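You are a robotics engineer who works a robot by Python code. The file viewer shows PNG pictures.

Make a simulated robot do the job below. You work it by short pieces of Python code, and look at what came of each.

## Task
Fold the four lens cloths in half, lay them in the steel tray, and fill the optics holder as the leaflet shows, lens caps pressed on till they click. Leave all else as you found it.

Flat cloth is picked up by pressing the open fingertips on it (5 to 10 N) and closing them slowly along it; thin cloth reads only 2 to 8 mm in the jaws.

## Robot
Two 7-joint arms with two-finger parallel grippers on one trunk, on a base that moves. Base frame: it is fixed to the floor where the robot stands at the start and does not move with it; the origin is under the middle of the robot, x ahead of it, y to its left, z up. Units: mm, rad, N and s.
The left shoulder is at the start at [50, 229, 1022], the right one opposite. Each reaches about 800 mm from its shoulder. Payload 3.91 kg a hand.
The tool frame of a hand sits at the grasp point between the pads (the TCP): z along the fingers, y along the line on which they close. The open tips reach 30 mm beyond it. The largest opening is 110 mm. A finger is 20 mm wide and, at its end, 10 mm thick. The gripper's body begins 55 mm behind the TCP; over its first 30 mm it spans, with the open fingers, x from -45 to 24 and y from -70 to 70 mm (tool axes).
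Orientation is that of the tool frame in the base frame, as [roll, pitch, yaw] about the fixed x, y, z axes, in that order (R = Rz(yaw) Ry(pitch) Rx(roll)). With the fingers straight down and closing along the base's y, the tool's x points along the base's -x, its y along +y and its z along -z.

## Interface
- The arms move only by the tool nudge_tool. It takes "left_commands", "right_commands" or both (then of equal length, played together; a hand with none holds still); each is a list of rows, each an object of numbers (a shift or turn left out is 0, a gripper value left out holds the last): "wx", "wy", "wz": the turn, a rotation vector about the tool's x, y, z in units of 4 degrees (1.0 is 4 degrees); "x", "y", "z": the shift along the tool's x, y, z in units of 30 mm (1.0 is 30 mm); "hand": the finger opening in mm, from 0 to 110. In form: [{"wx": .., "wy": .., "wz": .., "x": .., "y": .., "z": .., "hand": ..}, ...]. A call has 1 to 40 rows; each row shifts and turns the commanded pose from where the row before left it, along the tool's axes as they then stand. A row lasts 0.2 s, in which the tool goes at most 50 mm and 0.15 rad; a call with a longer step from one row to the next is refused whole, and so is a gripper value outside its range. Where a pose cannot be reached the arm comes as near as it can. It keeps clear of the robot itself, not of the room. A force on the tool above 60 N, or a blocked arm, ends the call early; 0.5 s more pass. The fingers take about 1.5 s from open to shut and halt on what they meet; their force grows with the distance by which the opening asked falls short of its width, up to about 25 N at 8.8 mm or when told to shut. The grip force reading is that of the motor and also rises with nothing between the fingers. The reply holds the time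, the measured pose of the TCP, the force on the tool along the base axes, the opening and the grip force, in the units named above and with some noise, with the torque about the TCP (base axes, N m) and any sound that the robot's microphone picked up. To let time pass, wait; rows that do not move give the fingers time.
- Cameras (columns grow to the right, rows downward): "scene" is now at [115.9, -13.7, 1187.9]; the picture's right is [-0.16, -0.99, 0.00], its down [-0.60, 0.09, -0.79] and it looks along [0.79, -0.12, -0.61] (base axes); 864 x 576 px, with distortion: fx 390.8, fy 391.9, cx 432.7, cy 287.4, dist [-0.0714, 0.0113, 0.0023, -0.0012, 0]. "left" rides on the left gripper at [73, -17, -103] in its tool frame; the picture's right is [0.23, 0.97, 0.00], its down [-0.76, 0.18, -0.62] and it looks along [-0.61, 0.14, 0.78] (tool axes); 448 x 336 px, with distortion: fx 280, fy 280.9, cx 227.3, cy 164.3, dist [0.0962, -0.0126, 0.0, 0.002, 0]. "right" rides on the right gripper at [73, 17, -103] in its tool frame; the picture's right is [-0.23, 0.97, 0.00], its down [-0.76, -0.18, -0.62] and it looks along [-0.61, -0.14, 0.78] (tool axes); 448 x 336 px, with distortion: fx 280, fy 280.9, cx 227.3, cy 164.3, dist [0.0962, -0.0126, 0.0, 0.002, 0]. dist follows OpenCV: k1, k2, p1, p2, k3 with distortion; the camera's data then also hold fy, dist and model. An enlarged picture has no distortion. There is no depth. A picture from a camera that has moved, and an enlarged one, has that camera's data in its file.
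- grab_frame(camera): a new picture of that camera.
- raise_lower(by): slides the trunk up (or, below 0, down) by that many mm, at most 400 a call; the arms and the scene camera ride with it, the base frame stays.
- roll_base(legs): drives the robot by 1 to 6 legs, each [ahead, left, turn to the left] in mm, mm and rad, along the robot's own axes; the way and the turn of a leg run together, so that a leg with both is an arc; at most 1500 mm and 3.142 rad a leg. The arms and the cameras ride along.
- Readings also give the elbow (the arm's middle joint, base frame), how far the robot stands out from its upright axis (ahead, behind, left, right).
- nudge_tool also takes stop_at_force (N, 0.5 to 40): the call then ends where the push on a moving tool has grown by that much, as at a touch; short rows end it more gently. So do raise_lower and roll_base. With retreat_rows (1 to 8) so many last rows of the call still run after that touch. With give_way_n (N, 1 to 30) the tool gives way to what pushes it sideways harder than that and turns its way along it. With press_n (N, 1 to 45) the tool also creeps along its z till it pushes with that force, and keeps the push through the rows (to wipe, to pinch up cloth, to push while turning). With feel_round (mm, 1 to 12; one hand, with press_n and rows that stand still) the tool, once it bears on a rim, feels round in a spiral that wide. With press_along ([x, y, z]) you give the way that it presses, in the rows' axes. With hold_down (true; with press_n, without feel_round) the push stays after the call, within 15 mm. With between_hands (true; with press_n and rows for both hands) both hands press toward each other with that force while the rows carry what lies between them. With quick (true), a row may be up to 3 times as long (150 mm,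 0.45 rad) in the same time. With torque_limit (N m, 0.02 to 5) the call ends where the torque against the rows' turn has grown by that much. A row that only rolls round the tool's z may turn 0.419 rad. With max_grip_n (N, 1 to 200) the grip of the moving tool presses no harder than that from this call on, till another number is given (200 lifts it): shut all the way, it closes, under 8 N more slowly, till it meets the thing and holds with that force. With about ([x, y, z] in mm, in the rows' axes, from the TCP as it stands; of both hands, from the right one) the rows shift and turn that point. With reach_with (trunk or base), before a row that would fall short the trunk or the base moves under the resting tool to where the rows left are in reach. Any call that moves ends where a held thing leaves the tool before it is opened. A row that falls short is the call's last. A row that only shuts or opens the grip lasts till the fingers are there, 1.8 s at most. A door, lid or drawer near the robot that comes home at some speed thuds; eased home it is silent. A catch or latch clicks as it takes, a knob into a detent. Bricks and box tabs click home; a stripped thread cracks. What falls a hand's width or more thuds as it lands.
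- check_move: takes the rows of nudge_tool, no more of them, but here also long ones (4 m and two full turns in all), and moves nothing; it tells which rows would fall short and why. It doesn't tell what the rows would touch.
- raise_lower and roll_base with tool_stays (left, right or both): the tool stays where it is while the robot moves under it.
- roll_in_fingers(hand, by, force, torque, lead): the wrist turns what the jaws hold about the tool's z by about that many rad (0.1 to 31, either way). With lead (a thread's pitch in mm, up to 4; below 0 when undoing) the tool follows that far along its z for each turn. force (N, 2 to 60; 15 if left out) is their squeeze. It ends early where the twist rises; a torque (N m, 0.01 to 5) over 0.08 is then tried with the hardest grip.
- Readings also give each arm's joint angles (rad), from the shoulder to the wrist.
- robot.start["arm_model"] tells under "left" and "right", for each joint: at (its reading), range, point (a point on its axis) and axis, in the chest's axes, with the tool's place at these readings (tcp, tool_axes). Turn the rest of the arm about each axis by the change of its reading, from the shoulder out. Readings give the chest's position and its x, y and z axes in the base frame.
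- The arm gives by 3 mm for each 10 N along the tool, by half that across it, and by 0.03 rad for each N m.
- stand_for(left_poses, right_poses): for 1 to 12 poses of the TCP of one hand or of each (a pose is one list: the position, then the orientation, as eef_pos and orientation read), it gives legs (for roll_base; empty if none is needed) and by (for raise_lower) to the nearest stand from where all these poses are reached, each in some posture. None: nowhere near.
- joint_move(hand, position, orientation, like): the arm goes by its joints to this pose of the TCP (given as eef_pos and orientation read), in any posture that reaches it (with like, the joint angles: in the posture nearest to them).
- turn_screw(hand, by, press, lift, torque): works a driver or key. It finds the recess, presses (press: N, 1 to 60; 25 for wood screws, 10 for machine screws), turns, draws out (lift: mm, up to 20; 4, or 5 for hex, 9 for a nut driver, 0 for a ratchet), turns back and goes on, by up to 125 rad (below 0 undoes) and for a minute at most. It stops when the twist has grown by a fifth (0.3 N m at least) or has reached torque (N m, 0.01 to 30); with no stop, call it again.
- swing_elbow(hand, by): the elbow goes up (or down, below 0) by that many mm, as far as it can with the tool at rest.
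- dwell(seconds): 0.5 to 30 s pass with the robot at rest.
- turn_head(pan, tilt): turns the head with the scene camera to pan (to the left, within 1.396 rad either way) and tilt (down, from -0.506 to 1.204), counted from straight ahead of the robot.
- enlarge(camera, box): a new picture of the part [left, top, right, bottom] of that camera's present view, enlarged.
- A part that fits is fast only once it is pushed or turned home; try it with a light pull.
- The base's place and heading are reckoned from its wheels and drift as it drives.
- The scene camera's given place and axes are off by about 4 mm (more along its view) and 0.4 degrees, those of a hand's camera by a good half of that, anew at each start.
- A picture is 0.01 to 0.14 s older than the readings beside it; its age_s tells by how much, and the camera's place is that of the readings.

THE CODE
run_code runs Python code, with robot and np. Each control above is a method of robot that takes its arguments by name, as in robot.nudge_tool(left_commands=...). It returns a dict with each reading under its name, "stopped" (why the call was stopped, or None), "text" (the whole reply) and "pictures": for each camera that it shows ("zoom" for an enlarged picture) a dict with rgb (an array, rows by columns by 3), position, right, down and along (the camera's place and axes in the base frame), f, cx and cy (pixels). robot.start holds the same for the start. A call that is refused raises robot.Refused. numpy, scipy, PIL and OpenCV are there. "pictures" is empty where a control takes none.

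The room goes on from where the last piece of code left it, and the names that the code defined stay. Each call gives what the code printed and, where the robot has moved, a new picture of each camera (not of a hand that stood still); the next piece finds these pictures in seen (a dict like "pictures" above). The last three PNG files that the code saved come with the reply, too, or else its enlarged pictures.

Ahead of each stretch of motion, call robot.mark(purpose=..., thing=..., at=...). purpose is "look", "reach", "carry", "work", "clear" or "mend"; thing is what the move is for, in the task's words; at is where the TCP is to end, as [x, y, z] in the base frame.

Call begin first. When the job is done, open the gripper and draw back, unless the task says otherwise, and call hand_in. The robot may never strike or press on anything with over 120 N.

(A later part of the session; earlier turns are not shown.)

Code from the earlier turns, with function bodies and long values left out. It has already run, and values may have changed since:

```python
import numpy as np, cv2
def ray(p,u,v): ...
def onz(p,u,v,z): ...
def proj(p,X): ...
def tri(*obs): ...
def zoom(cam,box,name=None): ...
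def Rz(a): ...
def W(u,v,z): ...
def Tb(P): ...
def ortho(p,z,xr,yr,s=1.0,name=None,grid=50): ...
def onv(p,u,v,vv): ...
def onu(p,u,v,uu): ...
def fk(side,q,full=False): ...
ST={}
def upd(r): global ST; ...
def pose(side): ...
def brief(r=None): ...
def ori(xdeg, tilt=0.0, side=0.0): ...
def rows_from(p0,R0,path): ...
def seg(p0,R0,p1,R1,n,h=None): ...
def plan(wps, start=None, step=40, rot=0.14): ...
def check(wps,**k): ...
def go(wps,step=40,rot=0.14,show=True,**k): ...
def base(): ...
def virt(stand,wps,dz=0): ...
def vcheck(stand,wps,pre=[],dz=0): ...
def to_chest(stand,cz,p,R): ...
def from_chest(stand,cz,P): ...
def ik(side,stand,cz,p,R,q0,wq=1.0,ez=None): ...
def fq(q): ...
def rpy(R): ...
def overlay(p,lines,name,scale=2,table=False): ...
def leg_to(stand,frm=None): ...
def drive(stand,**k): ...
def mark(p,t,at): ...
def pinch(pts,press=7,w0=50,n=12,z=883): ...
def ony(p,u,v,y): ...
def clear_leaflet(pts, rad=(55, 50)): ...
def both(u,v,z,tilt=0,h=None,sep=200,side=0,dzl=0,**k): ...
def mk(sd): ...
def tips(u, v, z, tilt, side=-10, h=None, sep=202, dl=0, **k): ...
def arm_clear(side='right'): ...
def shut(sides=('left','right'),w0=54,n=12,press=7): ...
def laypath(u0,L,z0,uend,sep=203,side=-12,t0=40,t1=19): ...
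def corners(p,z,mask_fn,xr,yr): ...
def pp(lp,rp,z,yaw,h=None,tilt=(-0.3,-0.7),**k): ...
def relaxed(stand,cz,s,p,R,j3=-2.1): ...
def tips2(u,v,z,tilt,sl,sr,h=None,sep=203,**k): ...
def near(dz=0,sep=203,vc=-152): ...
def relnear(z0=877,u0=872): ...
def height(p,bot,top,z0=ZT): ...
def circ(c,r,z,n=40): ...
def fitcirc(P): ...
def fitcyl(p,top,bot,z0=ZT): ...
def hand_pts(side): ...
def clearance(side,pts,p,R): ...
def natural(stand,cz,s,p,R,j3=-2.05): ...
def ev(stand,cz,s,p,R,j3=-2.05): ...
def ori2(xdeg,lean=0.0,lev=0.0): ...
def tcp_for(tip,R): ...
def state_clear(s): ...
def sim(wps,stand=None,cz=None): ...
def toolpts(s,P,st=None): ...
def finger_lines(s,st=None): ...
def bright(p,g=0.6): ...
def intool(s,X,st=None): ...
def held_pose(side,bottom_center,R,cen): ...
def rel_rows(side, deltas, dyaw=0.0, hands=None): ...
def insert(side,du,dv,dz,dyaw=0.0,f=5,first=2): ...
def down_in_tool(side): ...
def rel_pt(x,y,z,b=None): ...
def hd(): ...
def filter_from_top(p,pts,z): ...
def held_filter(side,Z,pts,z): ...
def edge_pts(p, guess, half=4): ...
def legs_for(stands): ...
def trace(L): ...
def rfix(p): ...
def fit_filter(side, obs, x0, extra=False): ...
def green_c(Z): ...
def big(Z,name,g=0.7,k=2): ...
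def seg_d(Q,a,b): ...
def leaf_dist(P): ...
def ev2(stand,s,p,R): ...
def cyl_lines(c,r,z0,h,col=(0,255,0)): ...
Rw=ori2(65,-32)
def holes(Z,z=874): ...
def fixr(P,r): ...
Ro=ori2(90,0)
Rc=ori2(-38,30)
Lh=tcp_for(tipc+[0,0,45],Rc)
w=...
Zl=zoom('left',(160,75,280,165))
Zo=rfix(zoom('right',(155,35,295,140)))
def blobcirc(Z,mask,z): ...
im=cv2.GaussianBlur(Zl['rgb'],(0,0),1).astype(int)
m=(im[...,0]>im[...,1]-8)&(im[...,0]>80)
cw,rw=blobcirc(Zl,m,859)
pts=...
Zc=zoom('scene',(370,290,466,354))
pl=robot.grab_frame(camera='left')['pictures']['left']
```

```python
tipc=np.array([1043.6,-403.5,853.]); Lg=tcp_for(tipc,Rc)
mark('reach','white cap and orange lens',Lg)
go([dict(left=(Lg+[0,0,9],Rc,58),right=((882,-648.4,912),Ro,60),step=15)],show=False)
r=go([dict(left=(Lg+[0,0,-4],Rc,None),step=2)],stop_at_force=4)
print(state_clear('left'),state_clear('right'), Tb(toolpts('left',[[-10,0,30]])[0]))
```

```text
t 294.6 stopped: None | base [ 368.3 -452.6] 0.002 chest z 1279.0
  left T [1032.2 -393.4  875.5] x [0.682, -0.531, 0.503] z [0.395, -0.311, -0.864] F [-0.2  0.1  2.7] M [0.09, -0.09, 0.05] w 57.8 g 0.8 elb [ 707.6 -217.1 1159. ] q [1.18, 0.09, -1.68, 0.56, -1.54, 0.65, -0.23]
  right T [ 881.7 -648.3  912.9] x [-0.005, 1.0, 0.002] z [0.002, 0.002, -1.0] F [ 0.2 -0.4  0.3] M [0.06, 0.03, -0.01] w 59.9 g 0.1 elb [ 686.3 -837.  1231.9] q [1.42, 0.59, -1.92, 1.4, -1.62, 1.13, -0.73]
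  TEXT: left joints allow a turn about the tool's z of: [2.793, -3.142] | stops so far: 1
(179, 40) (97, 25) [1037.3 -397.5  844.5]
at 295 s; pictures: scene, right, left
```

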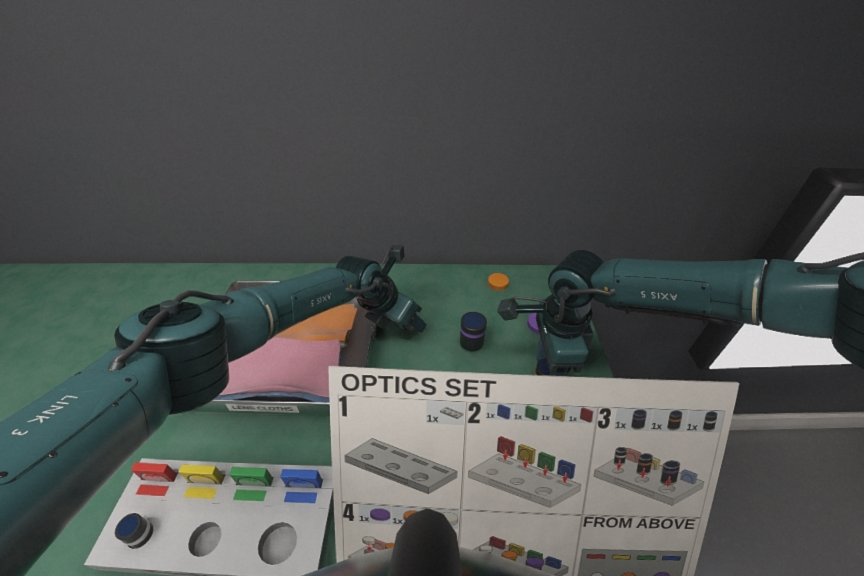

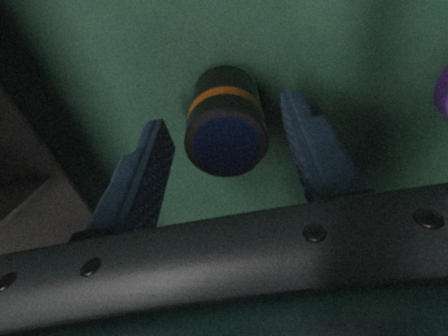

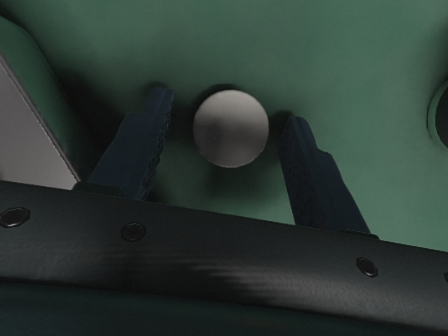

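```python
mark('reach','white cap and orange lens',Lg+[0,0,-2.7])
pL=Tb(pose('left')[0])+[0,0,0.8]
r=go([dict(left=(pL,None,48),right=(None,None,50),n=1),dict(left=(None,None,0),right=(None,None,0),n=1),dict(left=(None,None,0),right=(None,None,0),n=2)])
Zl=zoom('left',(160,75,300,180)); Zo=rfix(zoom('right',(150,55,310,185)))
STg=dict(ST)
big(Zl,'a.png'); big(Zo,'b.png',0.6)
```

```text
t 296.1 stopped: None | base [ 368.4 -452.6] 0.002 chest z 1279.0
  left T [1032.2 -393.3  875.8] x [0.683, -0.532, 0.5] z [0.393, -0.31, -0.866] F [-0.6  0.2  1.6] M [0.01, -0.07, 0.04] w 37.8 g 25.3 elb [ 707.6 -217.1 1159. ] q [1.18, 0.08, -1.68, 0.56, -1.54, 0.65, -0.23]
  right T [ 881.7 -648.3  913. ] x [-0.005, 1.0, 0.0] z [0.002, 0.0, -1.0] F [ 0.6 -0.3  0.4] M [0.04, -0.0, 0.0] w 38.9 g 24.5 elb [ 686.3 -837.  1231.9] q [1.42, 0.59, -1.92, 1.4, -1.63, 1.13, -0.73]
  TEXT: left joints allow a turn about the tool's z of: [2.793, -3.142] | right joints allow a turn about the tool's z of: [3.665, -2.269] | stops so far: 1
at 296 s; pictures: scene, right, left, a.png, b.png
```

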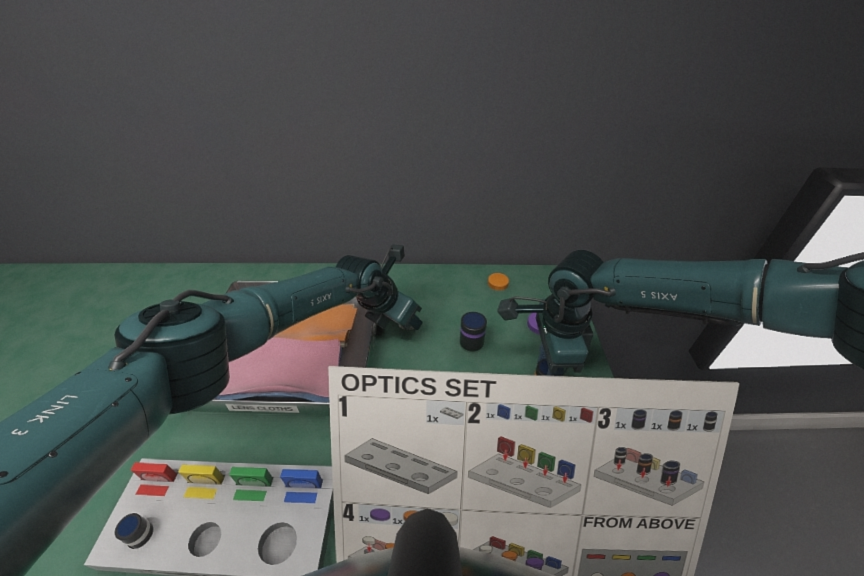

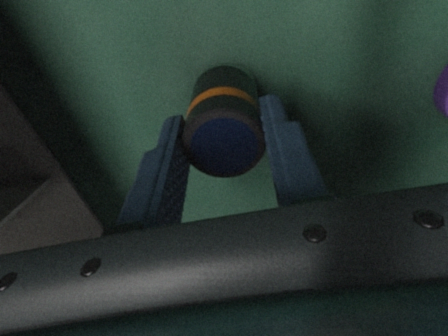

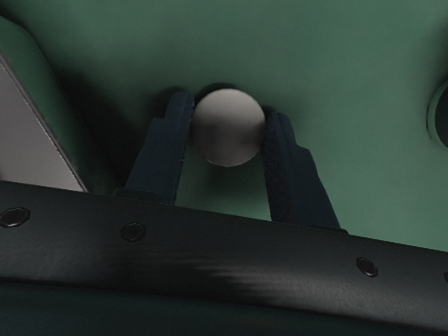

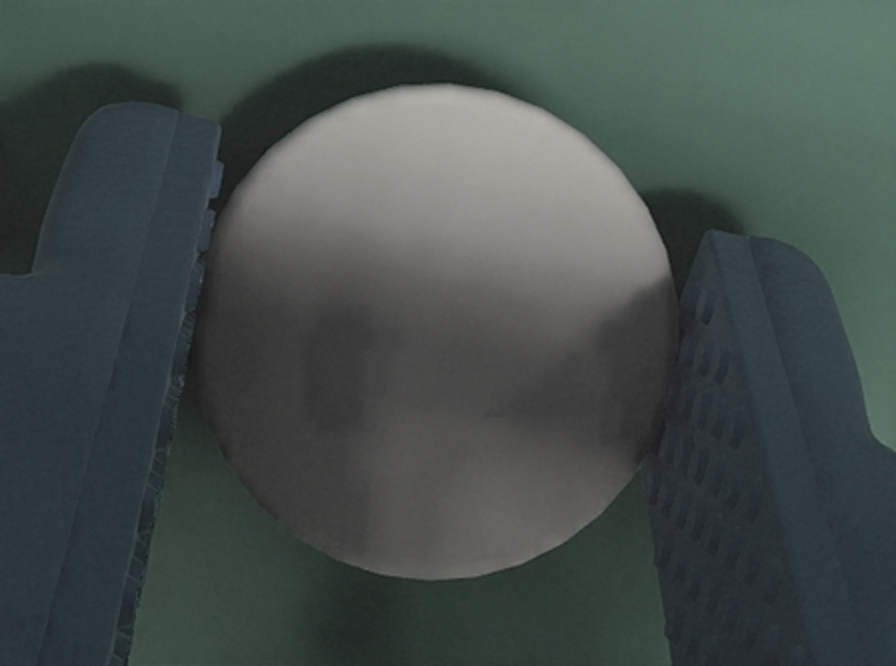

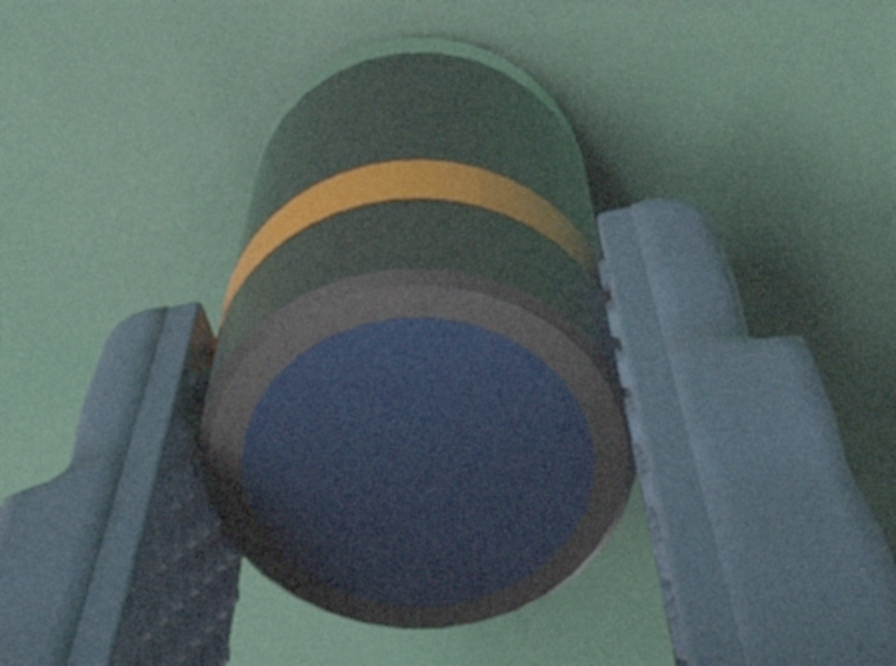

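```python
pts=np.array([(440,84),(560,117),(650,205),(679,330),(650,450),(560,545),(440,579),(320,550),(230,470),(200,330),(235,195),(320,113)])/2
for z in(855,857,859): 
    c,r_=fitcirc(np.array([Tb(onz(Zl,u,v,z)) for u,v in pts])); print(z,c,r_,intool('left',W(*c,z-12)))
c,r_=fitcirc(np.array([Tb(onz(Zl,u,v,857)) for u,v in pts])); CCW=intool('left',W(*c,845))
pb=np.array([(420,38),(340,57),(290,105),(500,57),(555,105)])/2
c2=fixr(np.array([Tb(onz(Zo,u,v,848)) for u,v in pb]),20); print(c2)
pt=np.array([(420,268),(300,303),(200,440),(240,555),(330,610),(420,628),(520,608),(600,545),(635,465),(540,298)])/2
print(fitcirc(np.array([Tb(onz(Zo,u,v,902.5)) for u,v in pt])))
CO=intool('right',W(*c2[0],848)); print(CO)
for st in[(260,-200,0),(300,-200,0),(300,-150,0),(330,-150,0),(330,-200,-0.1)]:
    print(st)
    print('  hole o',ev2(st,'right',(634,-156,891),ori2(90,0)))
    print('  hole p',ev2(st,'right',(632,-253,897),ori2(90,-12)))
    for x in(-60,-30,0): print('  L cap',x,ev2(st,'left',(635,-66,905),ori2(x,30)))
```

```text
855 [1039. -400.] 19.997860381183415 [-8.2  0.9 33.1]
857 [1039.2 -399.8] 19.724291839726263 [-7.2  0.7 31.4]
859 [1039.4 -399.6] 19.450723298230727 [-6.2  0.4 29.7]
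(array([ 881.4, -647.8]), np.float64(0.20157282301726553))
(array([ 880.8, -649.7]), np.float64(20.673312184308642))
[ 0.5 -0.4 65. ]
(260, -200, 0)
  hole o e0 j4 1.59 j2 0.09 j7 -0.0 cl(109, 75) | e0 j4 1.59 j2 -0.08 j7 0.0 cl(109, 104)
  hole p e0 j4 1.74 j2 0.25 j7 -0.0 cl(38, 68) | e0 j4 1.74 j2 0.09 j7 0.0 cl(38, 80)
  L cap -60 e0 j4 2.15 j2 1.02 j7 0.3 cl(242, 300) | e0 j4 2.15 j2 0.93 j7 0.5 cl(242, 300)
  L cap -30 e0 j4 2.26 j2 0.94 j7 1.2 cl(229, 281) | e0 j4 2.26 j2 0.83 j7 1.4 cl(229, 281)
  L cap 0 e0 j4 2.25 j2 0.73 j7 1.8 cl(201, 249) | e0 j4 2.25 j2 0.59 j7 2.0 cl(201, 249)
(300, -200, 0)
  hole o e0 j4 1.72 j2 0.10 j7 0.1 cl(109, 53) | e0 j4 1.72 j2 -0.09 j7 0.2 cl(109, 92)
  hole p e0 j4 1.87 j2 0.27 j7 0.1 cl(38, 54) | e0 j4 1.87 j2 0.09 j7 0.2 cl(38, 72)
  L cap -60 e0 j4 2.27 j2 1.08 j7 0.4 cl(242, 300) | e0 j4 2.27 j2 1.00 j7 0.6 cl(242, 300)
  L cap -30 e0 j4 2.37 j2 0.97 j7 1.2 cl(229, 281) | e0 j4 2.37 j2 0.88 j7 1.4 cl(229, 281)
  L cap 0 e0 j4 2.36 j2 0.75 j7 1.8 cl(201, 249) | e0 j4 2.36 j2 0.60 j7 2.1 cl(201, 249)
(300, -150, 0)
  hole o e0 j4 1.85 j2 0.26 j7 0.1 cl(109, 56) | e0 j4 1.85 j2 0.08 j7 0.2 cl(109, 89)
  hole p e0 j4 1.97 j2 0.44 j7 0.1 cl(38, 59) | e0 j4 1.97 j2 0.27 j7 0.1 cl(38, 72)
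  L cap -60 e0 j4 2.25 j2 0.90 j7 0.6 cl(242, 300) | e0 j4 2.25 j2 0.78 j7 0.9 cl(242, 300)
  L cap -30 e0 j4 2.33 j2 0.76 j7 1.3 cl(229, 281) | e0 j4 2.33 j2 0.62 j7 1.6 cl(229, 281)
  L cap 0 e0 j4 2.28 j2 0.54 j7 1.9 cl(201, 249) | e0 j4 2.28 j2 0.36 j7 2.2 cl(201, 249)
(330, -150, 0)
  hole o e0 j4 1.94 j2 0.26 j7 0.2 cl(109, 38) | e0 j4 1.94 j2 0.07 j7 0.3 cl(109, 80)
  hole p e0 j4 2.06 j2 0.44 j7 0.1 cl(38, 47) | e0 j4 2.06 j2 0.27 j7 0.3 cl(38, 62)
  L cap -60 e0 j4 2.34 j2 0.92 j7 0.7 cl(242, 300) | e0 j4 2.34 j2 0.81 j7 1.0 cl(242, 300)
  L cap -30 e4 j4 2.39 j2 0.72 j7 1.5 cl(229, 281) | e4 j4 2.39 j2 0.66 j7 1.6 cl(229, 281)
  L cap 0 e0 j4 2.34 j2 0.53 j7 1.9 cl(201, 249) | e0 j4 2.34 j2 0.34 j7 2.3 cl(201, 249)
(330, -200, -0.1)
  hole o e0 j4 1.73 j2 -0.00 j7 0.1 cl(109, 48) | e0 j4 1.73 j2 -0.22 j7 0.2 cl(109, 93)
  hole p e0 j4 1.88 j2 0.17 j7 0.1 cl(38, 50) | e0 j4 1.88 j2 -0.04 j7 0.2 cl(38, 71)
  L cap -60 e0 j4 2.41 j2 1.25 j7 0.6 cl(242, 300) | e0 j4 2.41 j2 1.19 j7 0.7 cl(242, 300)
  L cap -30 e15 j4 2.48 j2 1.10 j7 1.0 cl(229, 281) | e16 j4 2.48 j2 1.12 j7 1.1 cl(229, 281)
  L cap 0 e1 j4 2.47 j2 0.63 j7 2.3 cl(201, 249) | e0 j4 2.47 j2 0.62 j7 2.3 cl(201, 249)
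at 296 s; pictures: none, as the robot has not moved
```

```python
HOLD=(300,-200,0)
Rc2=ori2(-65,30)
w=[dict(left=((1028,-390,930),Rc,None),right=((882,-648.3,980),Ro,None),step=30),
   dict(left=((940,-270,1010),Rc,None),right=((868,-640,1130),Ro,None)),
   dict(left=((800,-130,1060),Rc2,None),right=((790,-560,1225),Ro,None))]
sim(w); r=check(w)
if 'every row' in r['text']:
    mark('carry','orange lens to the middle hole (white cap picked early)',(790,-560,1225))
    go(w); print(state_clear('left'),state_clear('right'))
    d=np.array(HOLD)-base()
    mark('carry','orange lens to the middle hole',(790+d[0],-560+d[1],1225))
    drive(HOLD); print(state_clear('left'),state_clear('right'))
```

```text
left ['e0 j4 0.81 j7 -0.0 cl(195, 71)', 'e0 j4 1.57 j7 0.2 cl(116, 134)', 'e0 j4 1.89 j7 -0.8 cl(178, 218)']
right ['e0 j4 1.48 j7 -0.7 cl(96, 66)', 'e0 j4 1.60 j7 -0.7 cl(96, 151)', 'e0 j4 1.79 j7 -0.4 cl(158, 190)']
14 rows: every row is in reach
t 299.3 stopped: None | base [ 368.2 -452.5] 0.002 chest z 1279.0
  left T [ 799.3 -130.5 1060.7] x [0.364, -0.785, 0.5] z [0.212, -0.453, -0.866] F [-0.7 -1.1  0.4] M [0.14, -0.05, 0.06] w 37.8 g 24.6 elb [ 489.7   79.8 1274.1] q [1.54, 1.41, -1.71, 1.91, -1.27, 1.01, -0.77]
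  right T [ 789.6 -560.  1225. ] x [-0.002, 1.0, 0.0] z [-0.001, -0.0, -1.0] F [-0.3 -0.6 -1.4] M [0.1, -0.03, 0.01] w 38.9 g 24.9 elb [ 669.7 -833.9 1386. ] q [1.98, 0.58, -1.64, 1.8, -1.2, 1.64, -0.35]
  TEXT: left joints allow a turn about the tool's z of: [2.094, -3.665] | right joints allow a turn about the tool's z of: [3.84, -2.618] | stops so far: 1
(177, 218) (158, 190)
t 302.2 stopped: None | base [ 300.7 -196.2] -0.006 chest z 1278.7
  left T [ 734.8  120.2 1060.6] x [0.361, -0.788, 0.499] z [0.209, -0.453, -0.867] F [-0.6 -0.4  0.2] M [0.05, -0.04, 0.03] w 37.8 g 24.9 elb [ 426.2  333.8 1274. ] q [1.54, 1.41, -1.71, 1.9, -1.28, 1.01, -0.76]
  right T [ 721.4 -309.7 1224.5] x [0.007, 1.0, 0.002] z [0.0, 0.002, -1.0] F [-0.2 -0.6 -1.5] M [0.09, -0.03, 0.01] w 38.9 g 24.6 elb [ 598.6 -582.5 1386. ] q [1.98, 0.58, -1.64, 1.8, -1.2, 1.64, -0.35]
  TEXT: stops so far: 1
(413, 467) (158, 182)
at 302 s; pictures: scene, right, left
```

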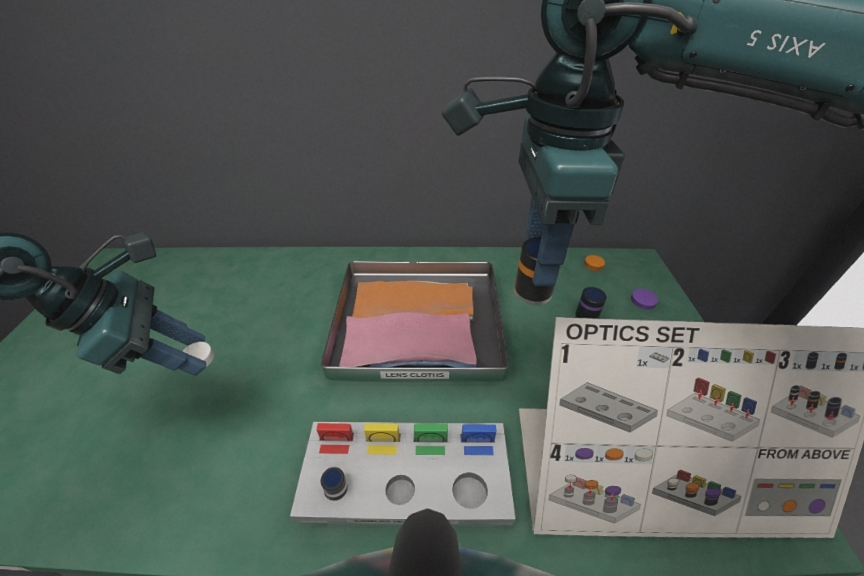

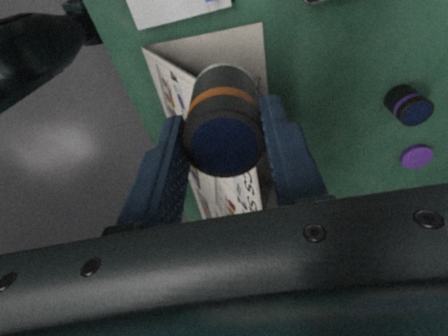

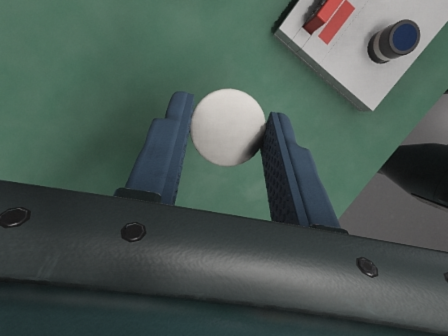

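```python
Zh=zoom('scene',(285,400,525,560))
H=holes(Zh); print(H)
overlay(Zh,[(circ(H[1,1:],20.6,874),(0,255,0)),(circ(H[2,1:],24.6,874),(0,255,0))],'a.png',1,True)
Zq=zoom('scene',(530,320,864,543),'b.png')
Zo=rfix(zoom('right',(150,55,310,185))); big(Zo,'c.png',0.7)
```

```text
[[   7.7  636.   -66. ]
 [  12.   634.5 -156. ]
 [  12.   632.5 -253. ]]
at 302 s; pictures: a.png, b.png, c.png
```

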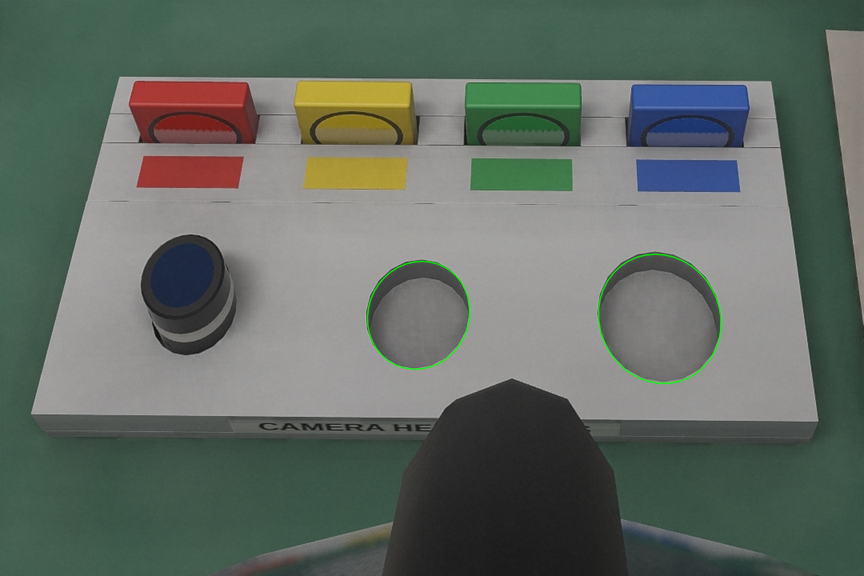

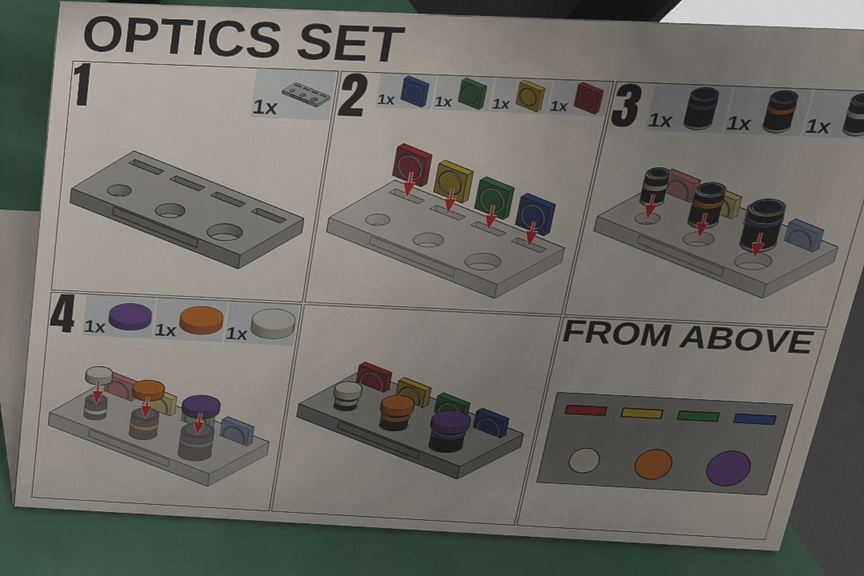

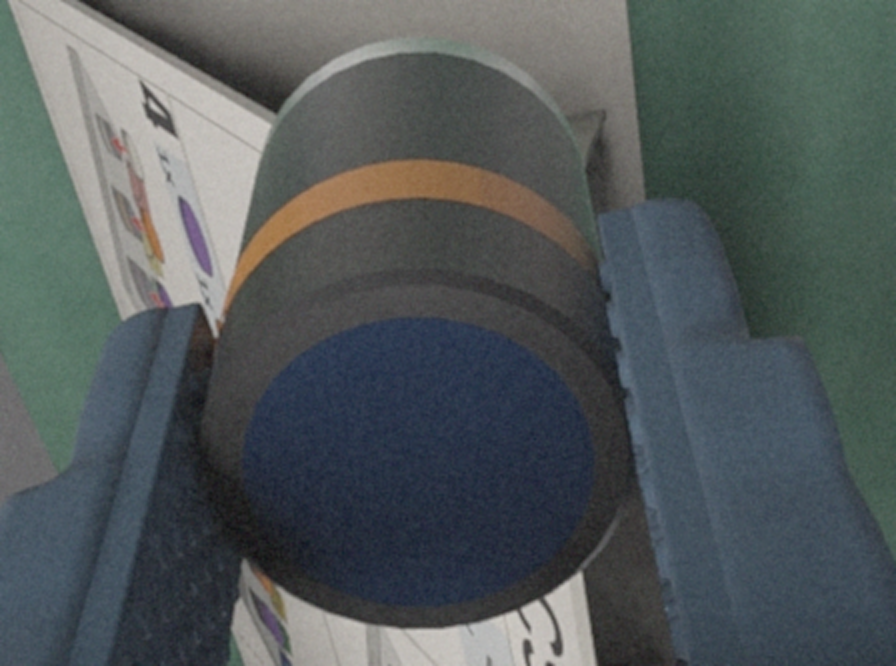

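```python
Ph=held_pose('right',(631.5,-156,881),Ro,CO); print(Ph)
w=[dict(right=((665,-195,1170),Ro,None)),dict(right=(Ph+[3,0,70],Ro,None)),dict(right=(Ph,Ro,None),step=22)]
sim(w)
mark('carry','orange lens to the middle hole',Ph)
go(w); print(state_clear('right'))
Zr=rfix(zoom('right',(160,35,290,132))); big(Zr,'a.png')
uv=proj(robot.grab_frame(camera='scene')['pictures']['scene'],[W(634.5,-156,880)])[0]
Zs=zoom('scene',(uv[0]-60,uv[1]-45,uv[0]+60,uv[1]+35),'b.png')
```

```text
[ 631.9 -156.5  946. ]
right ['e0 j4 1.85 j7 -0.0 cl(137, 187)', 'e0 j4 1.85 j7 0.2 cl(121, 115)', 'e0 j4 1.78 j7 0.2 cl(111, 76)']
t 305.3 stopped: None | base [ 300.6 -195.9] -0.006 chest z 1278.9
  left T [ 734.7  121.1 1060.5] x [0.361, -0.788, 0.499] z [0.209, -0.453, -0.867] F [-0.5 -0.2  0.3] M [0.03, -0.05, 0.03] w 37.8 g 25.0 elb [ 426.2  333.8 1274. ] q [1.54, 1.41, -1.71, 1.9, -1.28, 1.0, -0.76]
  right T [ 631.9 -155.8  945.4] x [0.0, 1.0, -0.005] z [0.001, -0.005, -1.0] F [ 0.  -0.3 -1.1] M [0.06, -0.0, -0.01] w 38.9 g 25.2 elb [ 661.8 -426.2 1261.1] q [1.54, 0.05, -2.01, 1.78, -1.7, 1.15, 0.18]
  TEXT: right joints allow a turn about the tool's z of: [2.793, -3.142] | stops so far: 1
(112, 78)
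at 305 s; pictures: scene, right, a.png, b.png
```

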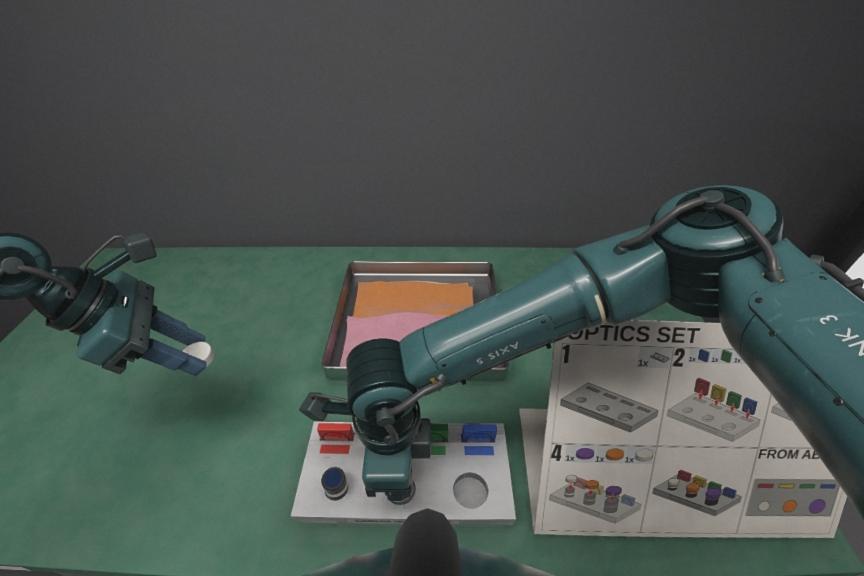

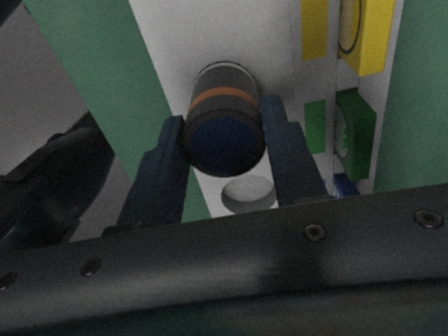

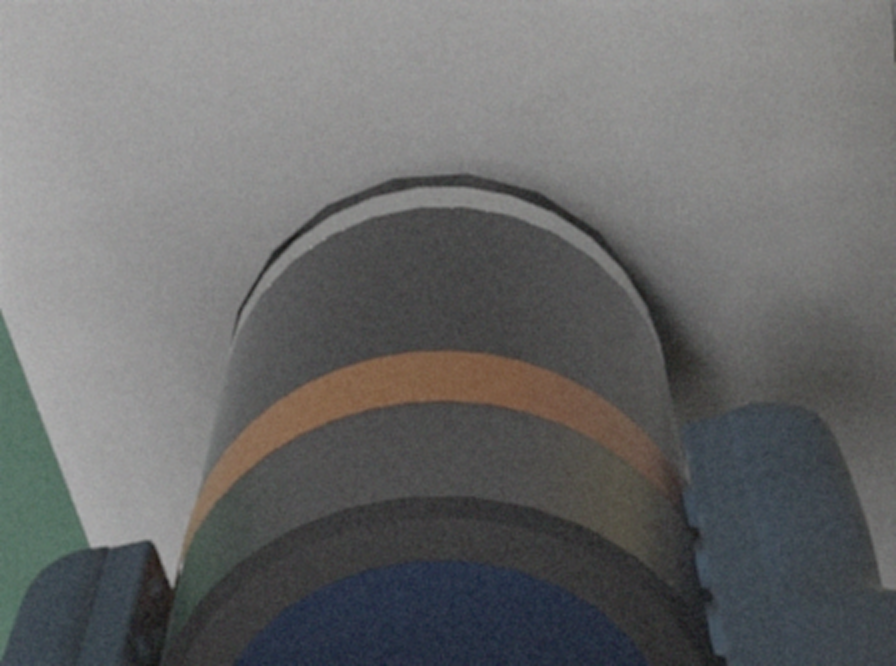

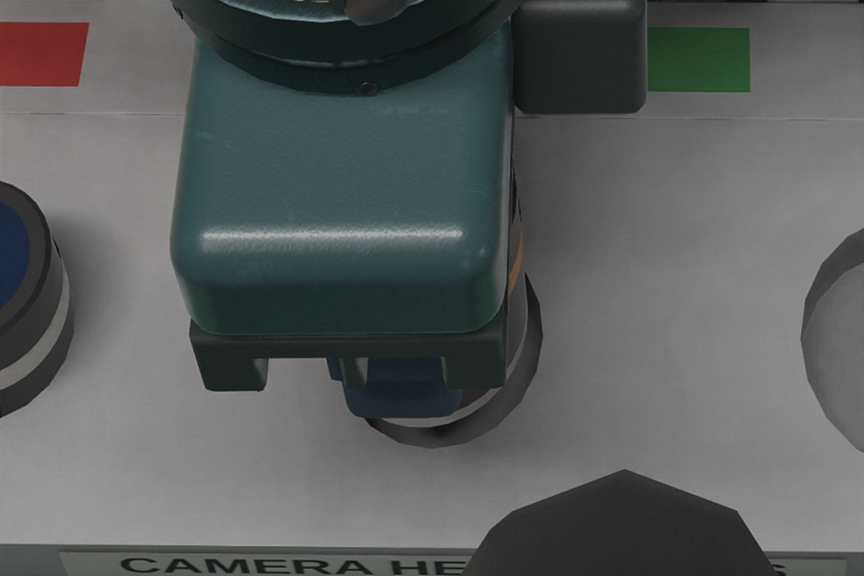

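```python
def offs(Z,h,l,rh,rl,gs=(3,4,5,6,7,8),z0=874.5):
    P=np.array([Tb(onz(Z,u,v,z0)) for u,v in h]); ch,e=fixr(P,rh); print('hole',ch.round(1),round(e,2),round(fitcirc(P)[1],1))
    for g in gs:
        P=np.array([Tb(onz(Z,u,v,z0+g)) for u,v in l]); c,e=fixr(P,rl); print('  gap',g,'r',round(fitcirc(P)[1],1),'off',(ch-c).round(1),round(e,2))
offs(Zr,np.array([(234,330),(245,295),(275,252),(325,208),(390,180),(460,175),(540,193),(600,235),(640,285)])/2,np.array([(235,335),(262,282),(300,237),(360,203),(440,186),(510,194),(570,222),(620,268),(655,325)])/2,20.8,20)
offs(Zs,np.array([(527,273),(541,308),(542,345),(528,390),(500,425),(465,443),(430,448),(395,440),(368,422)]),np.array([(528,320),(523,355),(508,385),(480,410),(450,423),(415,428),(385,424)]),20.8,20)
```

```text
hole [ 631.1 -157. ] 0.14 20.9
  gap 3 r 20.7 off [-0.3 -0.9] 0.49
  gap 4 r 20.6 off [-0.4 -1.2] 0.41
  gap 5 r 20.5 off [-0.5 -1.5] 0.34
  gap 6 r 20.4 off [-0.5 -1.8] 0.27
  gap 7 r 20.2 off [-0.6 -2.1] 0.2
  gap 8 r 20.1 off [-0.7 -2.4] 0.13
hole [ 634.8 -156. ] 0.2 20.8
  gap 3 r 20.3 off [-1.6 -2.2] 0.39
  gap 4 r 20.3 off [-1.2 -2.1] 0.38
  gap 5 r 20.2 off [-0.9 -2.1] 0.37
  gap 6 r 20.2 off [-0.5 -2. ] 0.36
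  gap 7 r 20.2 off [-0.1 -1.9] 0.34
  gap 8 r 20.1 off [ 0.2 -1.9] 0.34
at 305 s; pictures: none, as the robot has not moved
```

```python
p0=Tb(pose('right')[0])
mark('carry','orange lens into the middle hole',p0+[-0.5,-1.9,-24])
r=insert('right',-0.5,-1.9,28,first=1.5); print(Tb(pose('right')[0])-p0)
```

```text
t 308.1 stopped: stopped in row 11 (right hand): the force on the tool changed by as much as was asked; the commanded pose now lies on the row's line, as far along as the tool got | base [ 300.6 -195.9] -0.006 chest z 1279.7
  left T [ 734.5  121.1 1060.4] x [0.361, -0.788, 0.499] z [0.209, -0.453, -0.867] F [-0.2 -0.6  0.4] M [0.09, 0.0, 0.03] w 37.8 g 24.7 elb [ 426.2  333.8 1274. ] q [1.54, 1.41, -1.71, 1.9, -1.28, 1.0, -0.76]
  right T [ 631.6 -158.2  921.6] x [0.0, 1.0, -0.005] z [-0.002, -0.005, -1.0] F [-0.1 -0.5  0.6] M [0.06, 0.03, 0.0] w 38.9 g 24.8 elb [ 661.3 -423.3 1249.1] q [1.5, 0.04, -2.05, 1.74, -1.74, 1.11, 0.18]
  TEXT: right joints allow a turn about the tool's z of: [3.491, -3.142] | stops so far: 1 | stopped in row 11 (right hand): the force on the tool changed by as much as was asked; the commanded pose now lies on the row's line, as far along as the tool got
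[ -0.4  -2.4 -23.8]
at 308 s; pictures: scene, right
```

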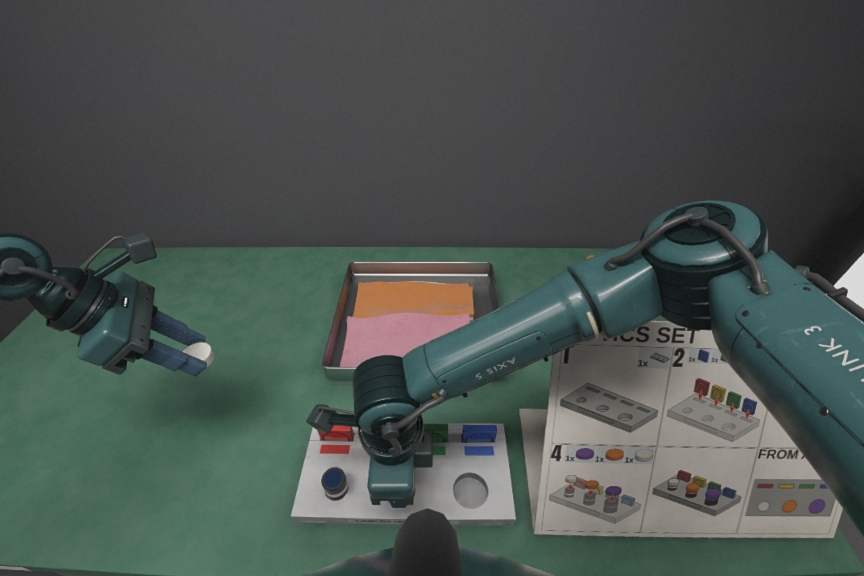

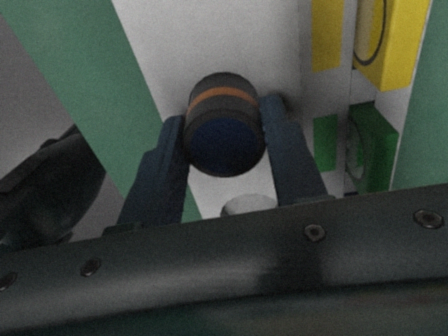

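```python
Rp=ori2(90,-12)
for st in[(375,-250,0),(375,-290,0),(375,-330,0),(375,-250,0.08)]:
    print(st,ev2(st,'right',(985,-529,892),Rp))
PS=(374,-260,0); d=np.array(PS)-base()
Pp=tcp_for((985,-529,892),Rp); print(Pp)
pR=Tb(pose('right')[0])
w=[dict(right=(pR+[0,0,50],Ro,56),step=25),dict(right=((700,-190,1110),Ro,70)),dict(right=((800,-320,1200),Rp,74)),dict(right=((Pp[0]-d[0]-15,Pp[1]-d[1]+10,1130),Rp,74))]
sim(w); check(w)
```

```text
(375, -250, 0) e0 j4 0.71 j2 0.34 j7 -1.1 cl(195, 34) | e0 j4 0.71 j2 0.28 j7 -1.2 cl(195, 56)
(375, -290, 0) e0 j4 0.70 j2 0.27 j7 -1.1 cl(195, 35) | e0 j4 0.70 j2 0.21 j7 -1.1 cl(195, 57)
(375, -330, 0) e0 j4 0.65 j2 0.18 j7 -1.0 cl(195, 34) | e0 j4 0.65 j2 0.12 j7 -1.1 cl(195, 55)
(375, -250, 0.08) e0 j4 0.88 j2 0.51 j7 -1.0 cl(195, 44) | e0 j4 0.88 j2 0.44 j7 -1.1 cl(195, 71)
[ 985.  -522.8  921.3]
right ['e0 j4 1.82 j7 0.2 cl(112, 91)', 'e0 j4 1.75 j7 -0.1 cl(96, 140)', 'e0 j4 1.44 j7 -0.6 cl(135, 166)', 'e0 j4 1.04 j7 -1.0 cl(109, 159)']
16 rows: every row is in reach
at 308 s; pictures: scene
```

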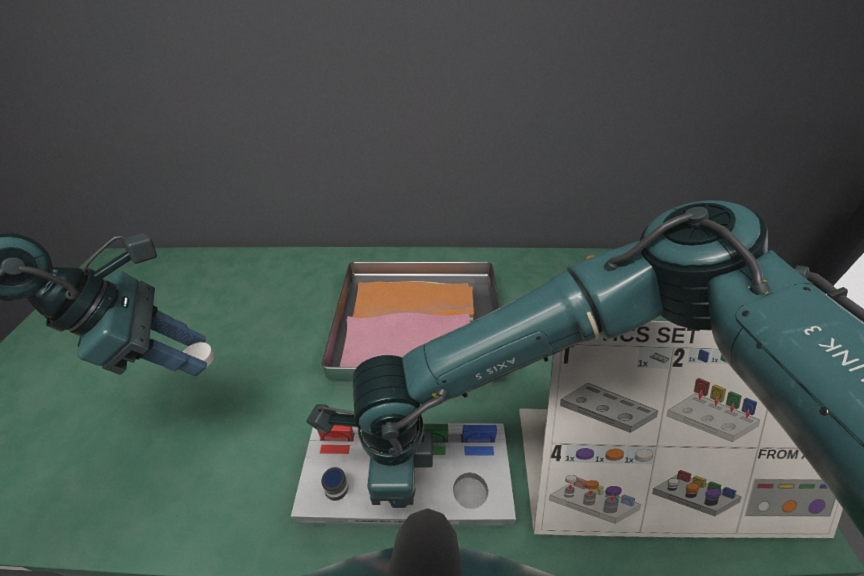

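```python
PS=(372,-230,0.06)
print(ev2(PS,'right',(985,-529,892),Rp))
# where the hand must stand now so that the drive brings it over the lens
b=base(); rel=Rz(-PS[2])@np.array([Pp[0]-10-PS[0],Pp[1]-PS[1],0]); Pn=rel_pt(rel[0],rel[1],1120); Rn=Rz(b[2]-PS[2])@Rp; print(Pn)
w=[dict(right=((700,-190,1110),Ro,70)),dict(right=((800,-320,1200),Rn,74)),dict(right=(Pn,Rn,74))]
sim(w)
mark('clear','orange lens',pR+[0,0,50])
go([dict(right=(None,None,56),n=1),dict(right=(pR+[0,0,50],Ro,56),step=25)],show=False)
mark('reach','purple lens',Pn)
go(w,show=False); print(state_clear('right'))
mark('reach','purple lens',(Pp[0]-10,Pp[1],1120))
drive(PS); print(state_clear('right'),state_clear('left'))
Zc=zoom('scene',(500,270,700,403),'b.png')
```

```text
e0 j4 0.81 j2 0.49 j7 -1.1 cl(195, 39) | e0 j4 0.81 j2 0.43 j7 -1.1 cl(195, 64)
[ 882.9 -528.  1120. ]
right ['e0 j4 1.75 j7 -0.1 cl(96, 140)', 'e0 j4 1.43 j7 -0.5 cl(137, 167)', 'e0 j4 1.10 j7 -1.1 cl(97, 151)']
(96, 151)
t 314.7 stopped: None | base [ 377.  -229.6] 0.063 chest z 1279.7
  left T [ 785.4  115.6 1060.3] x [0.414, -0.762, 0.499] z [0.237, -0.438, -0.867] F [ 0.1 -0.5 -0.1] M [0.04, 0.01, 0.0] w 37.8 g 25.1 elb [ 463.2  307.5 1274. ] q [1.54, 1.41, -1.71, 1.9, -1.28, 1.0, -0.76]
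  right T [ 976.2 -522.1 1120. ] x [0.004, 0.977, -0.211] z [-0.001, -0.211, -0.977] F [-0.  -0.5 -0.2] M [0.07, -0.01, 0.0] w 73.7 g 0.0 elb [ 705.1 -608.8 1332.9] q [1.8, 0.63, -1.92, 1.12, -1.49, 1.57, -1.05]
  TEXT: stops so far: 1
(181, 156) (412, 442)
at 315 s; pictures: scene, right, left, b.png
```

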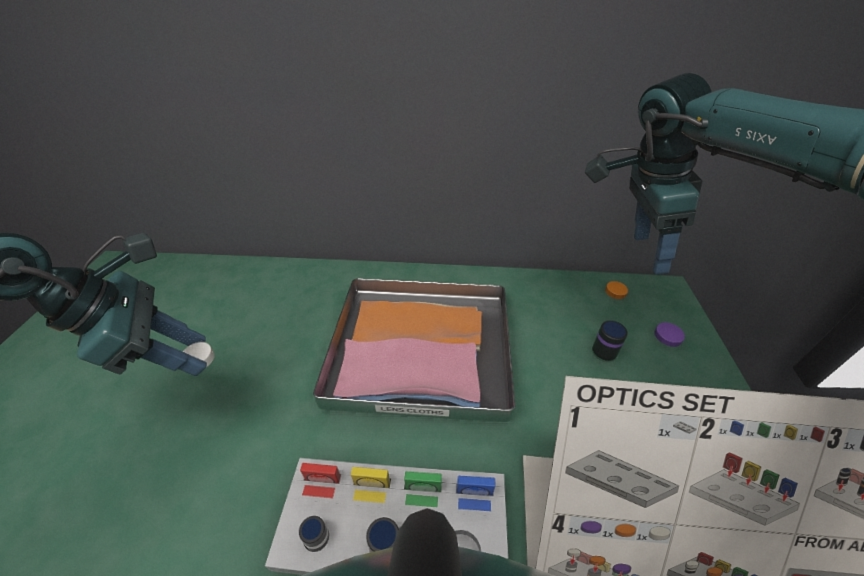

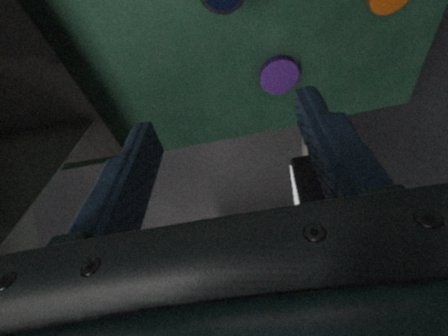

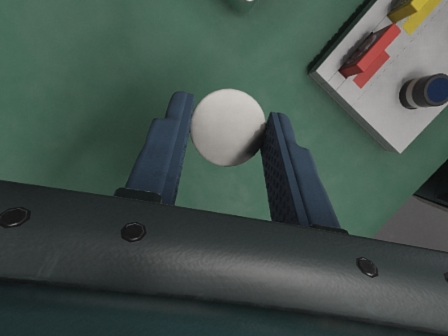

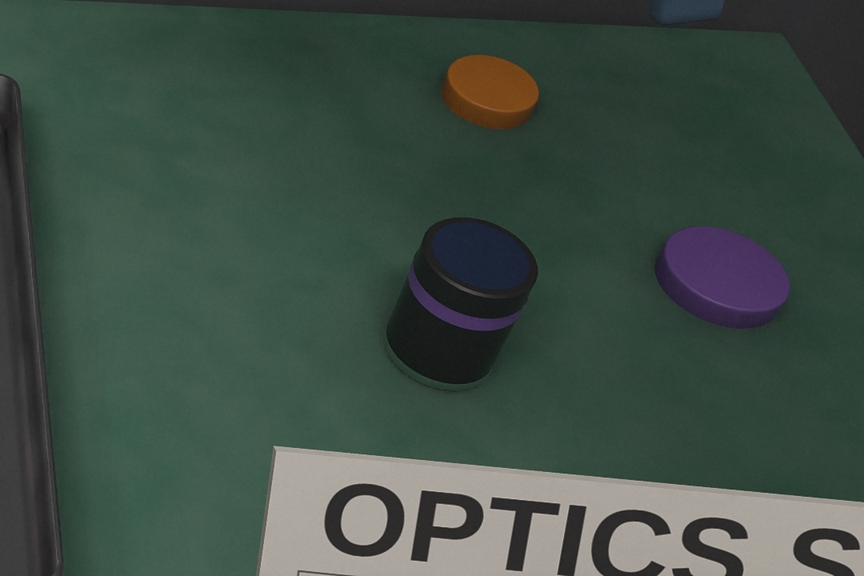

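```python
overlay(Zc,cyl_lines((990,-529.5),24,849,64)+cyl_lines((1170,-598),24,849,12)+cyl_lines((1042,-672),28,849,12),'b.png',1,True)
mark('reach','purple lens',Pp+[0,0,38])
go([dict(right=(Pp+[0,0,38],Rp,74),step=35)]); print(state_clear('right'))
Zo=rfix(zoom('right',(150,25,310,145)))
overlay(bright(Zo,0.6),cyl_lines((985,-529),24,848,64)+[(np.array([Tb(a) for a in toolpts('right',[[-10,y,30],[10,y,30]])]),(255,0,0)) for y in(-37,37)],'a.png',2,True)
```

```text
t 316.6 stopped: None | base [ 377.3 -229.7] 0.063 chest z 1279.7
  left T [ 785.2  115.7 1060.5] x [0.414, -0.762, 0.499] z [0.239, -0.437, -0.867] F [-0.6 -0.6  0.3] M [0.07, -0.06, 0.04] w 37.8 g 24.3 elb [ 463.2  307.5 1274. ] q [1.54, 1.41, -1.71, 1.9, -1.28, 1.0, -0.76]
  right T [ 985.1 -522.8  960.1] x [0.004, 0.977, -0.211] z [0.001, -0.211, -0.977] F [-0.1 -0.4 -0.2] M [0.06, -0.03, 0.0] w 73.7 g 0.1 elb [ 722.  -583.5 1251.9] q [1.5, 0.54, -1.95, 0.94, -1.57, 1.29, -1.07]
  TEXT: right joints allow a turn about the tool's z of: [4.014, -1.92] | stops so far: 1
(196, 70)
at 317 s; pictures: scene, right, b.png, a.png
```

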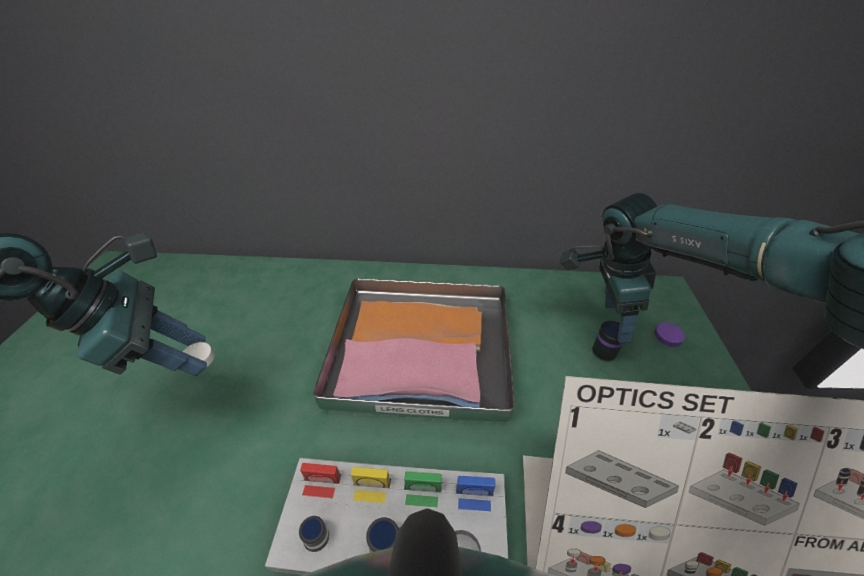

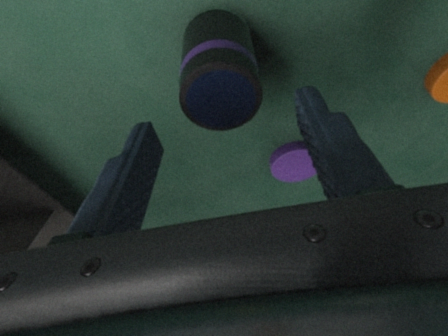

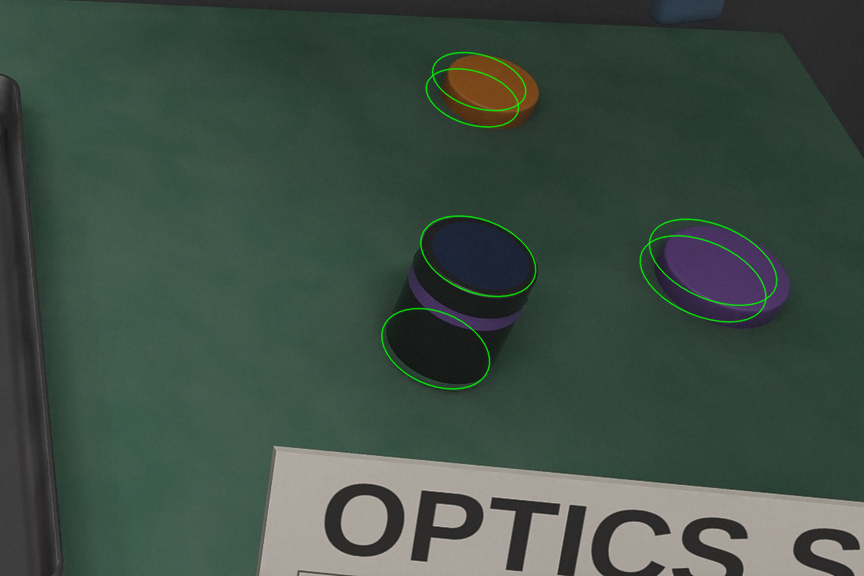

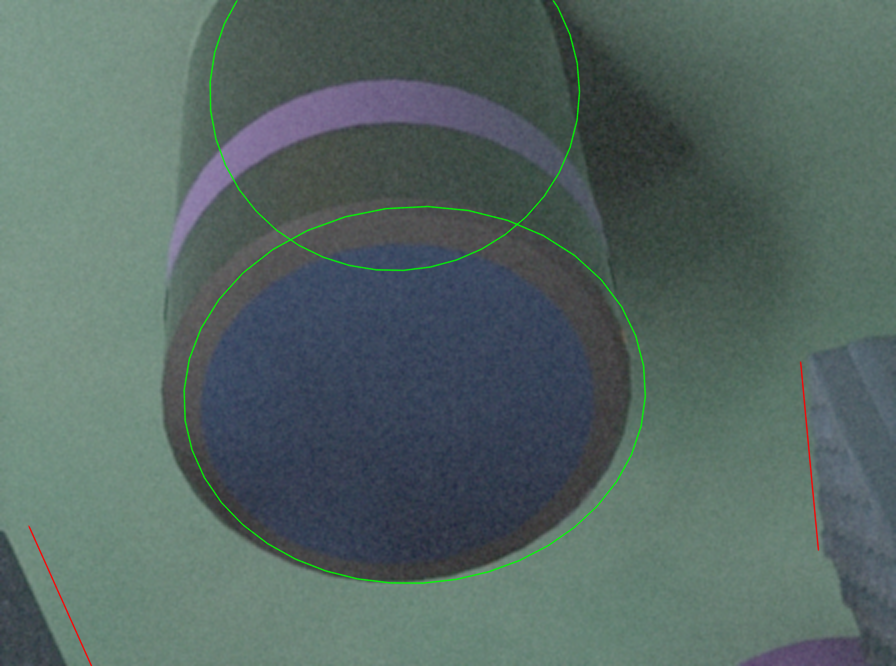

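```python
Pp=tcp_for((984,-530.3,890.5),Rp)
mark('reach','purple lens',Pp)
go([dict(right=(Pp,Rp,66),step=14),dict(right=(None,None,58),n=1),dict(right=(None,None,0),n=1),dict(right=(None,None,0),n=2)]); print(state_clear('right'))
Zo=rfix(zoom('right',(140,25,320,175))); big(Zo,'a.png',0.6)
```

```text
t 318.9 stopped: None | base [ 377.3 -229.7] 0.063 chest z 1279.7
  left T [ 785.3  115.7 1060.5] x [0.414, -0.762, 0.499] z [0.239, -0.437, -0.867] F [-0.6 -0.5  0.2] M [0.06, -0.06, 0.05] w 37.8 g 25.5 elb [ 463.2  307.5 1274. ] q [1.54, 1.41, -1.71, 1.9, -1.28, 1.0, -0.76]
  right T [ 984.2 -523.9  920.2] x [-0.005, 0.979, -0.203] z [-0.001, -0.203, -0.979] F [-0.5 -0.5 -0.1] M [0.09, -0.03, 0.0] w 47.2 g 25.1 elb [ 723.4 -573.4 1228.1] q [1.41, 0.5, -1.94, 0.85, -1.57, 1.23, -1.1]
  TEXT: right joints allow a turn about the tool's z of: [4.014, -1.745] | stops so far: 1
(195, 45)
at 319 s; pictures: scene, right, a.png
```

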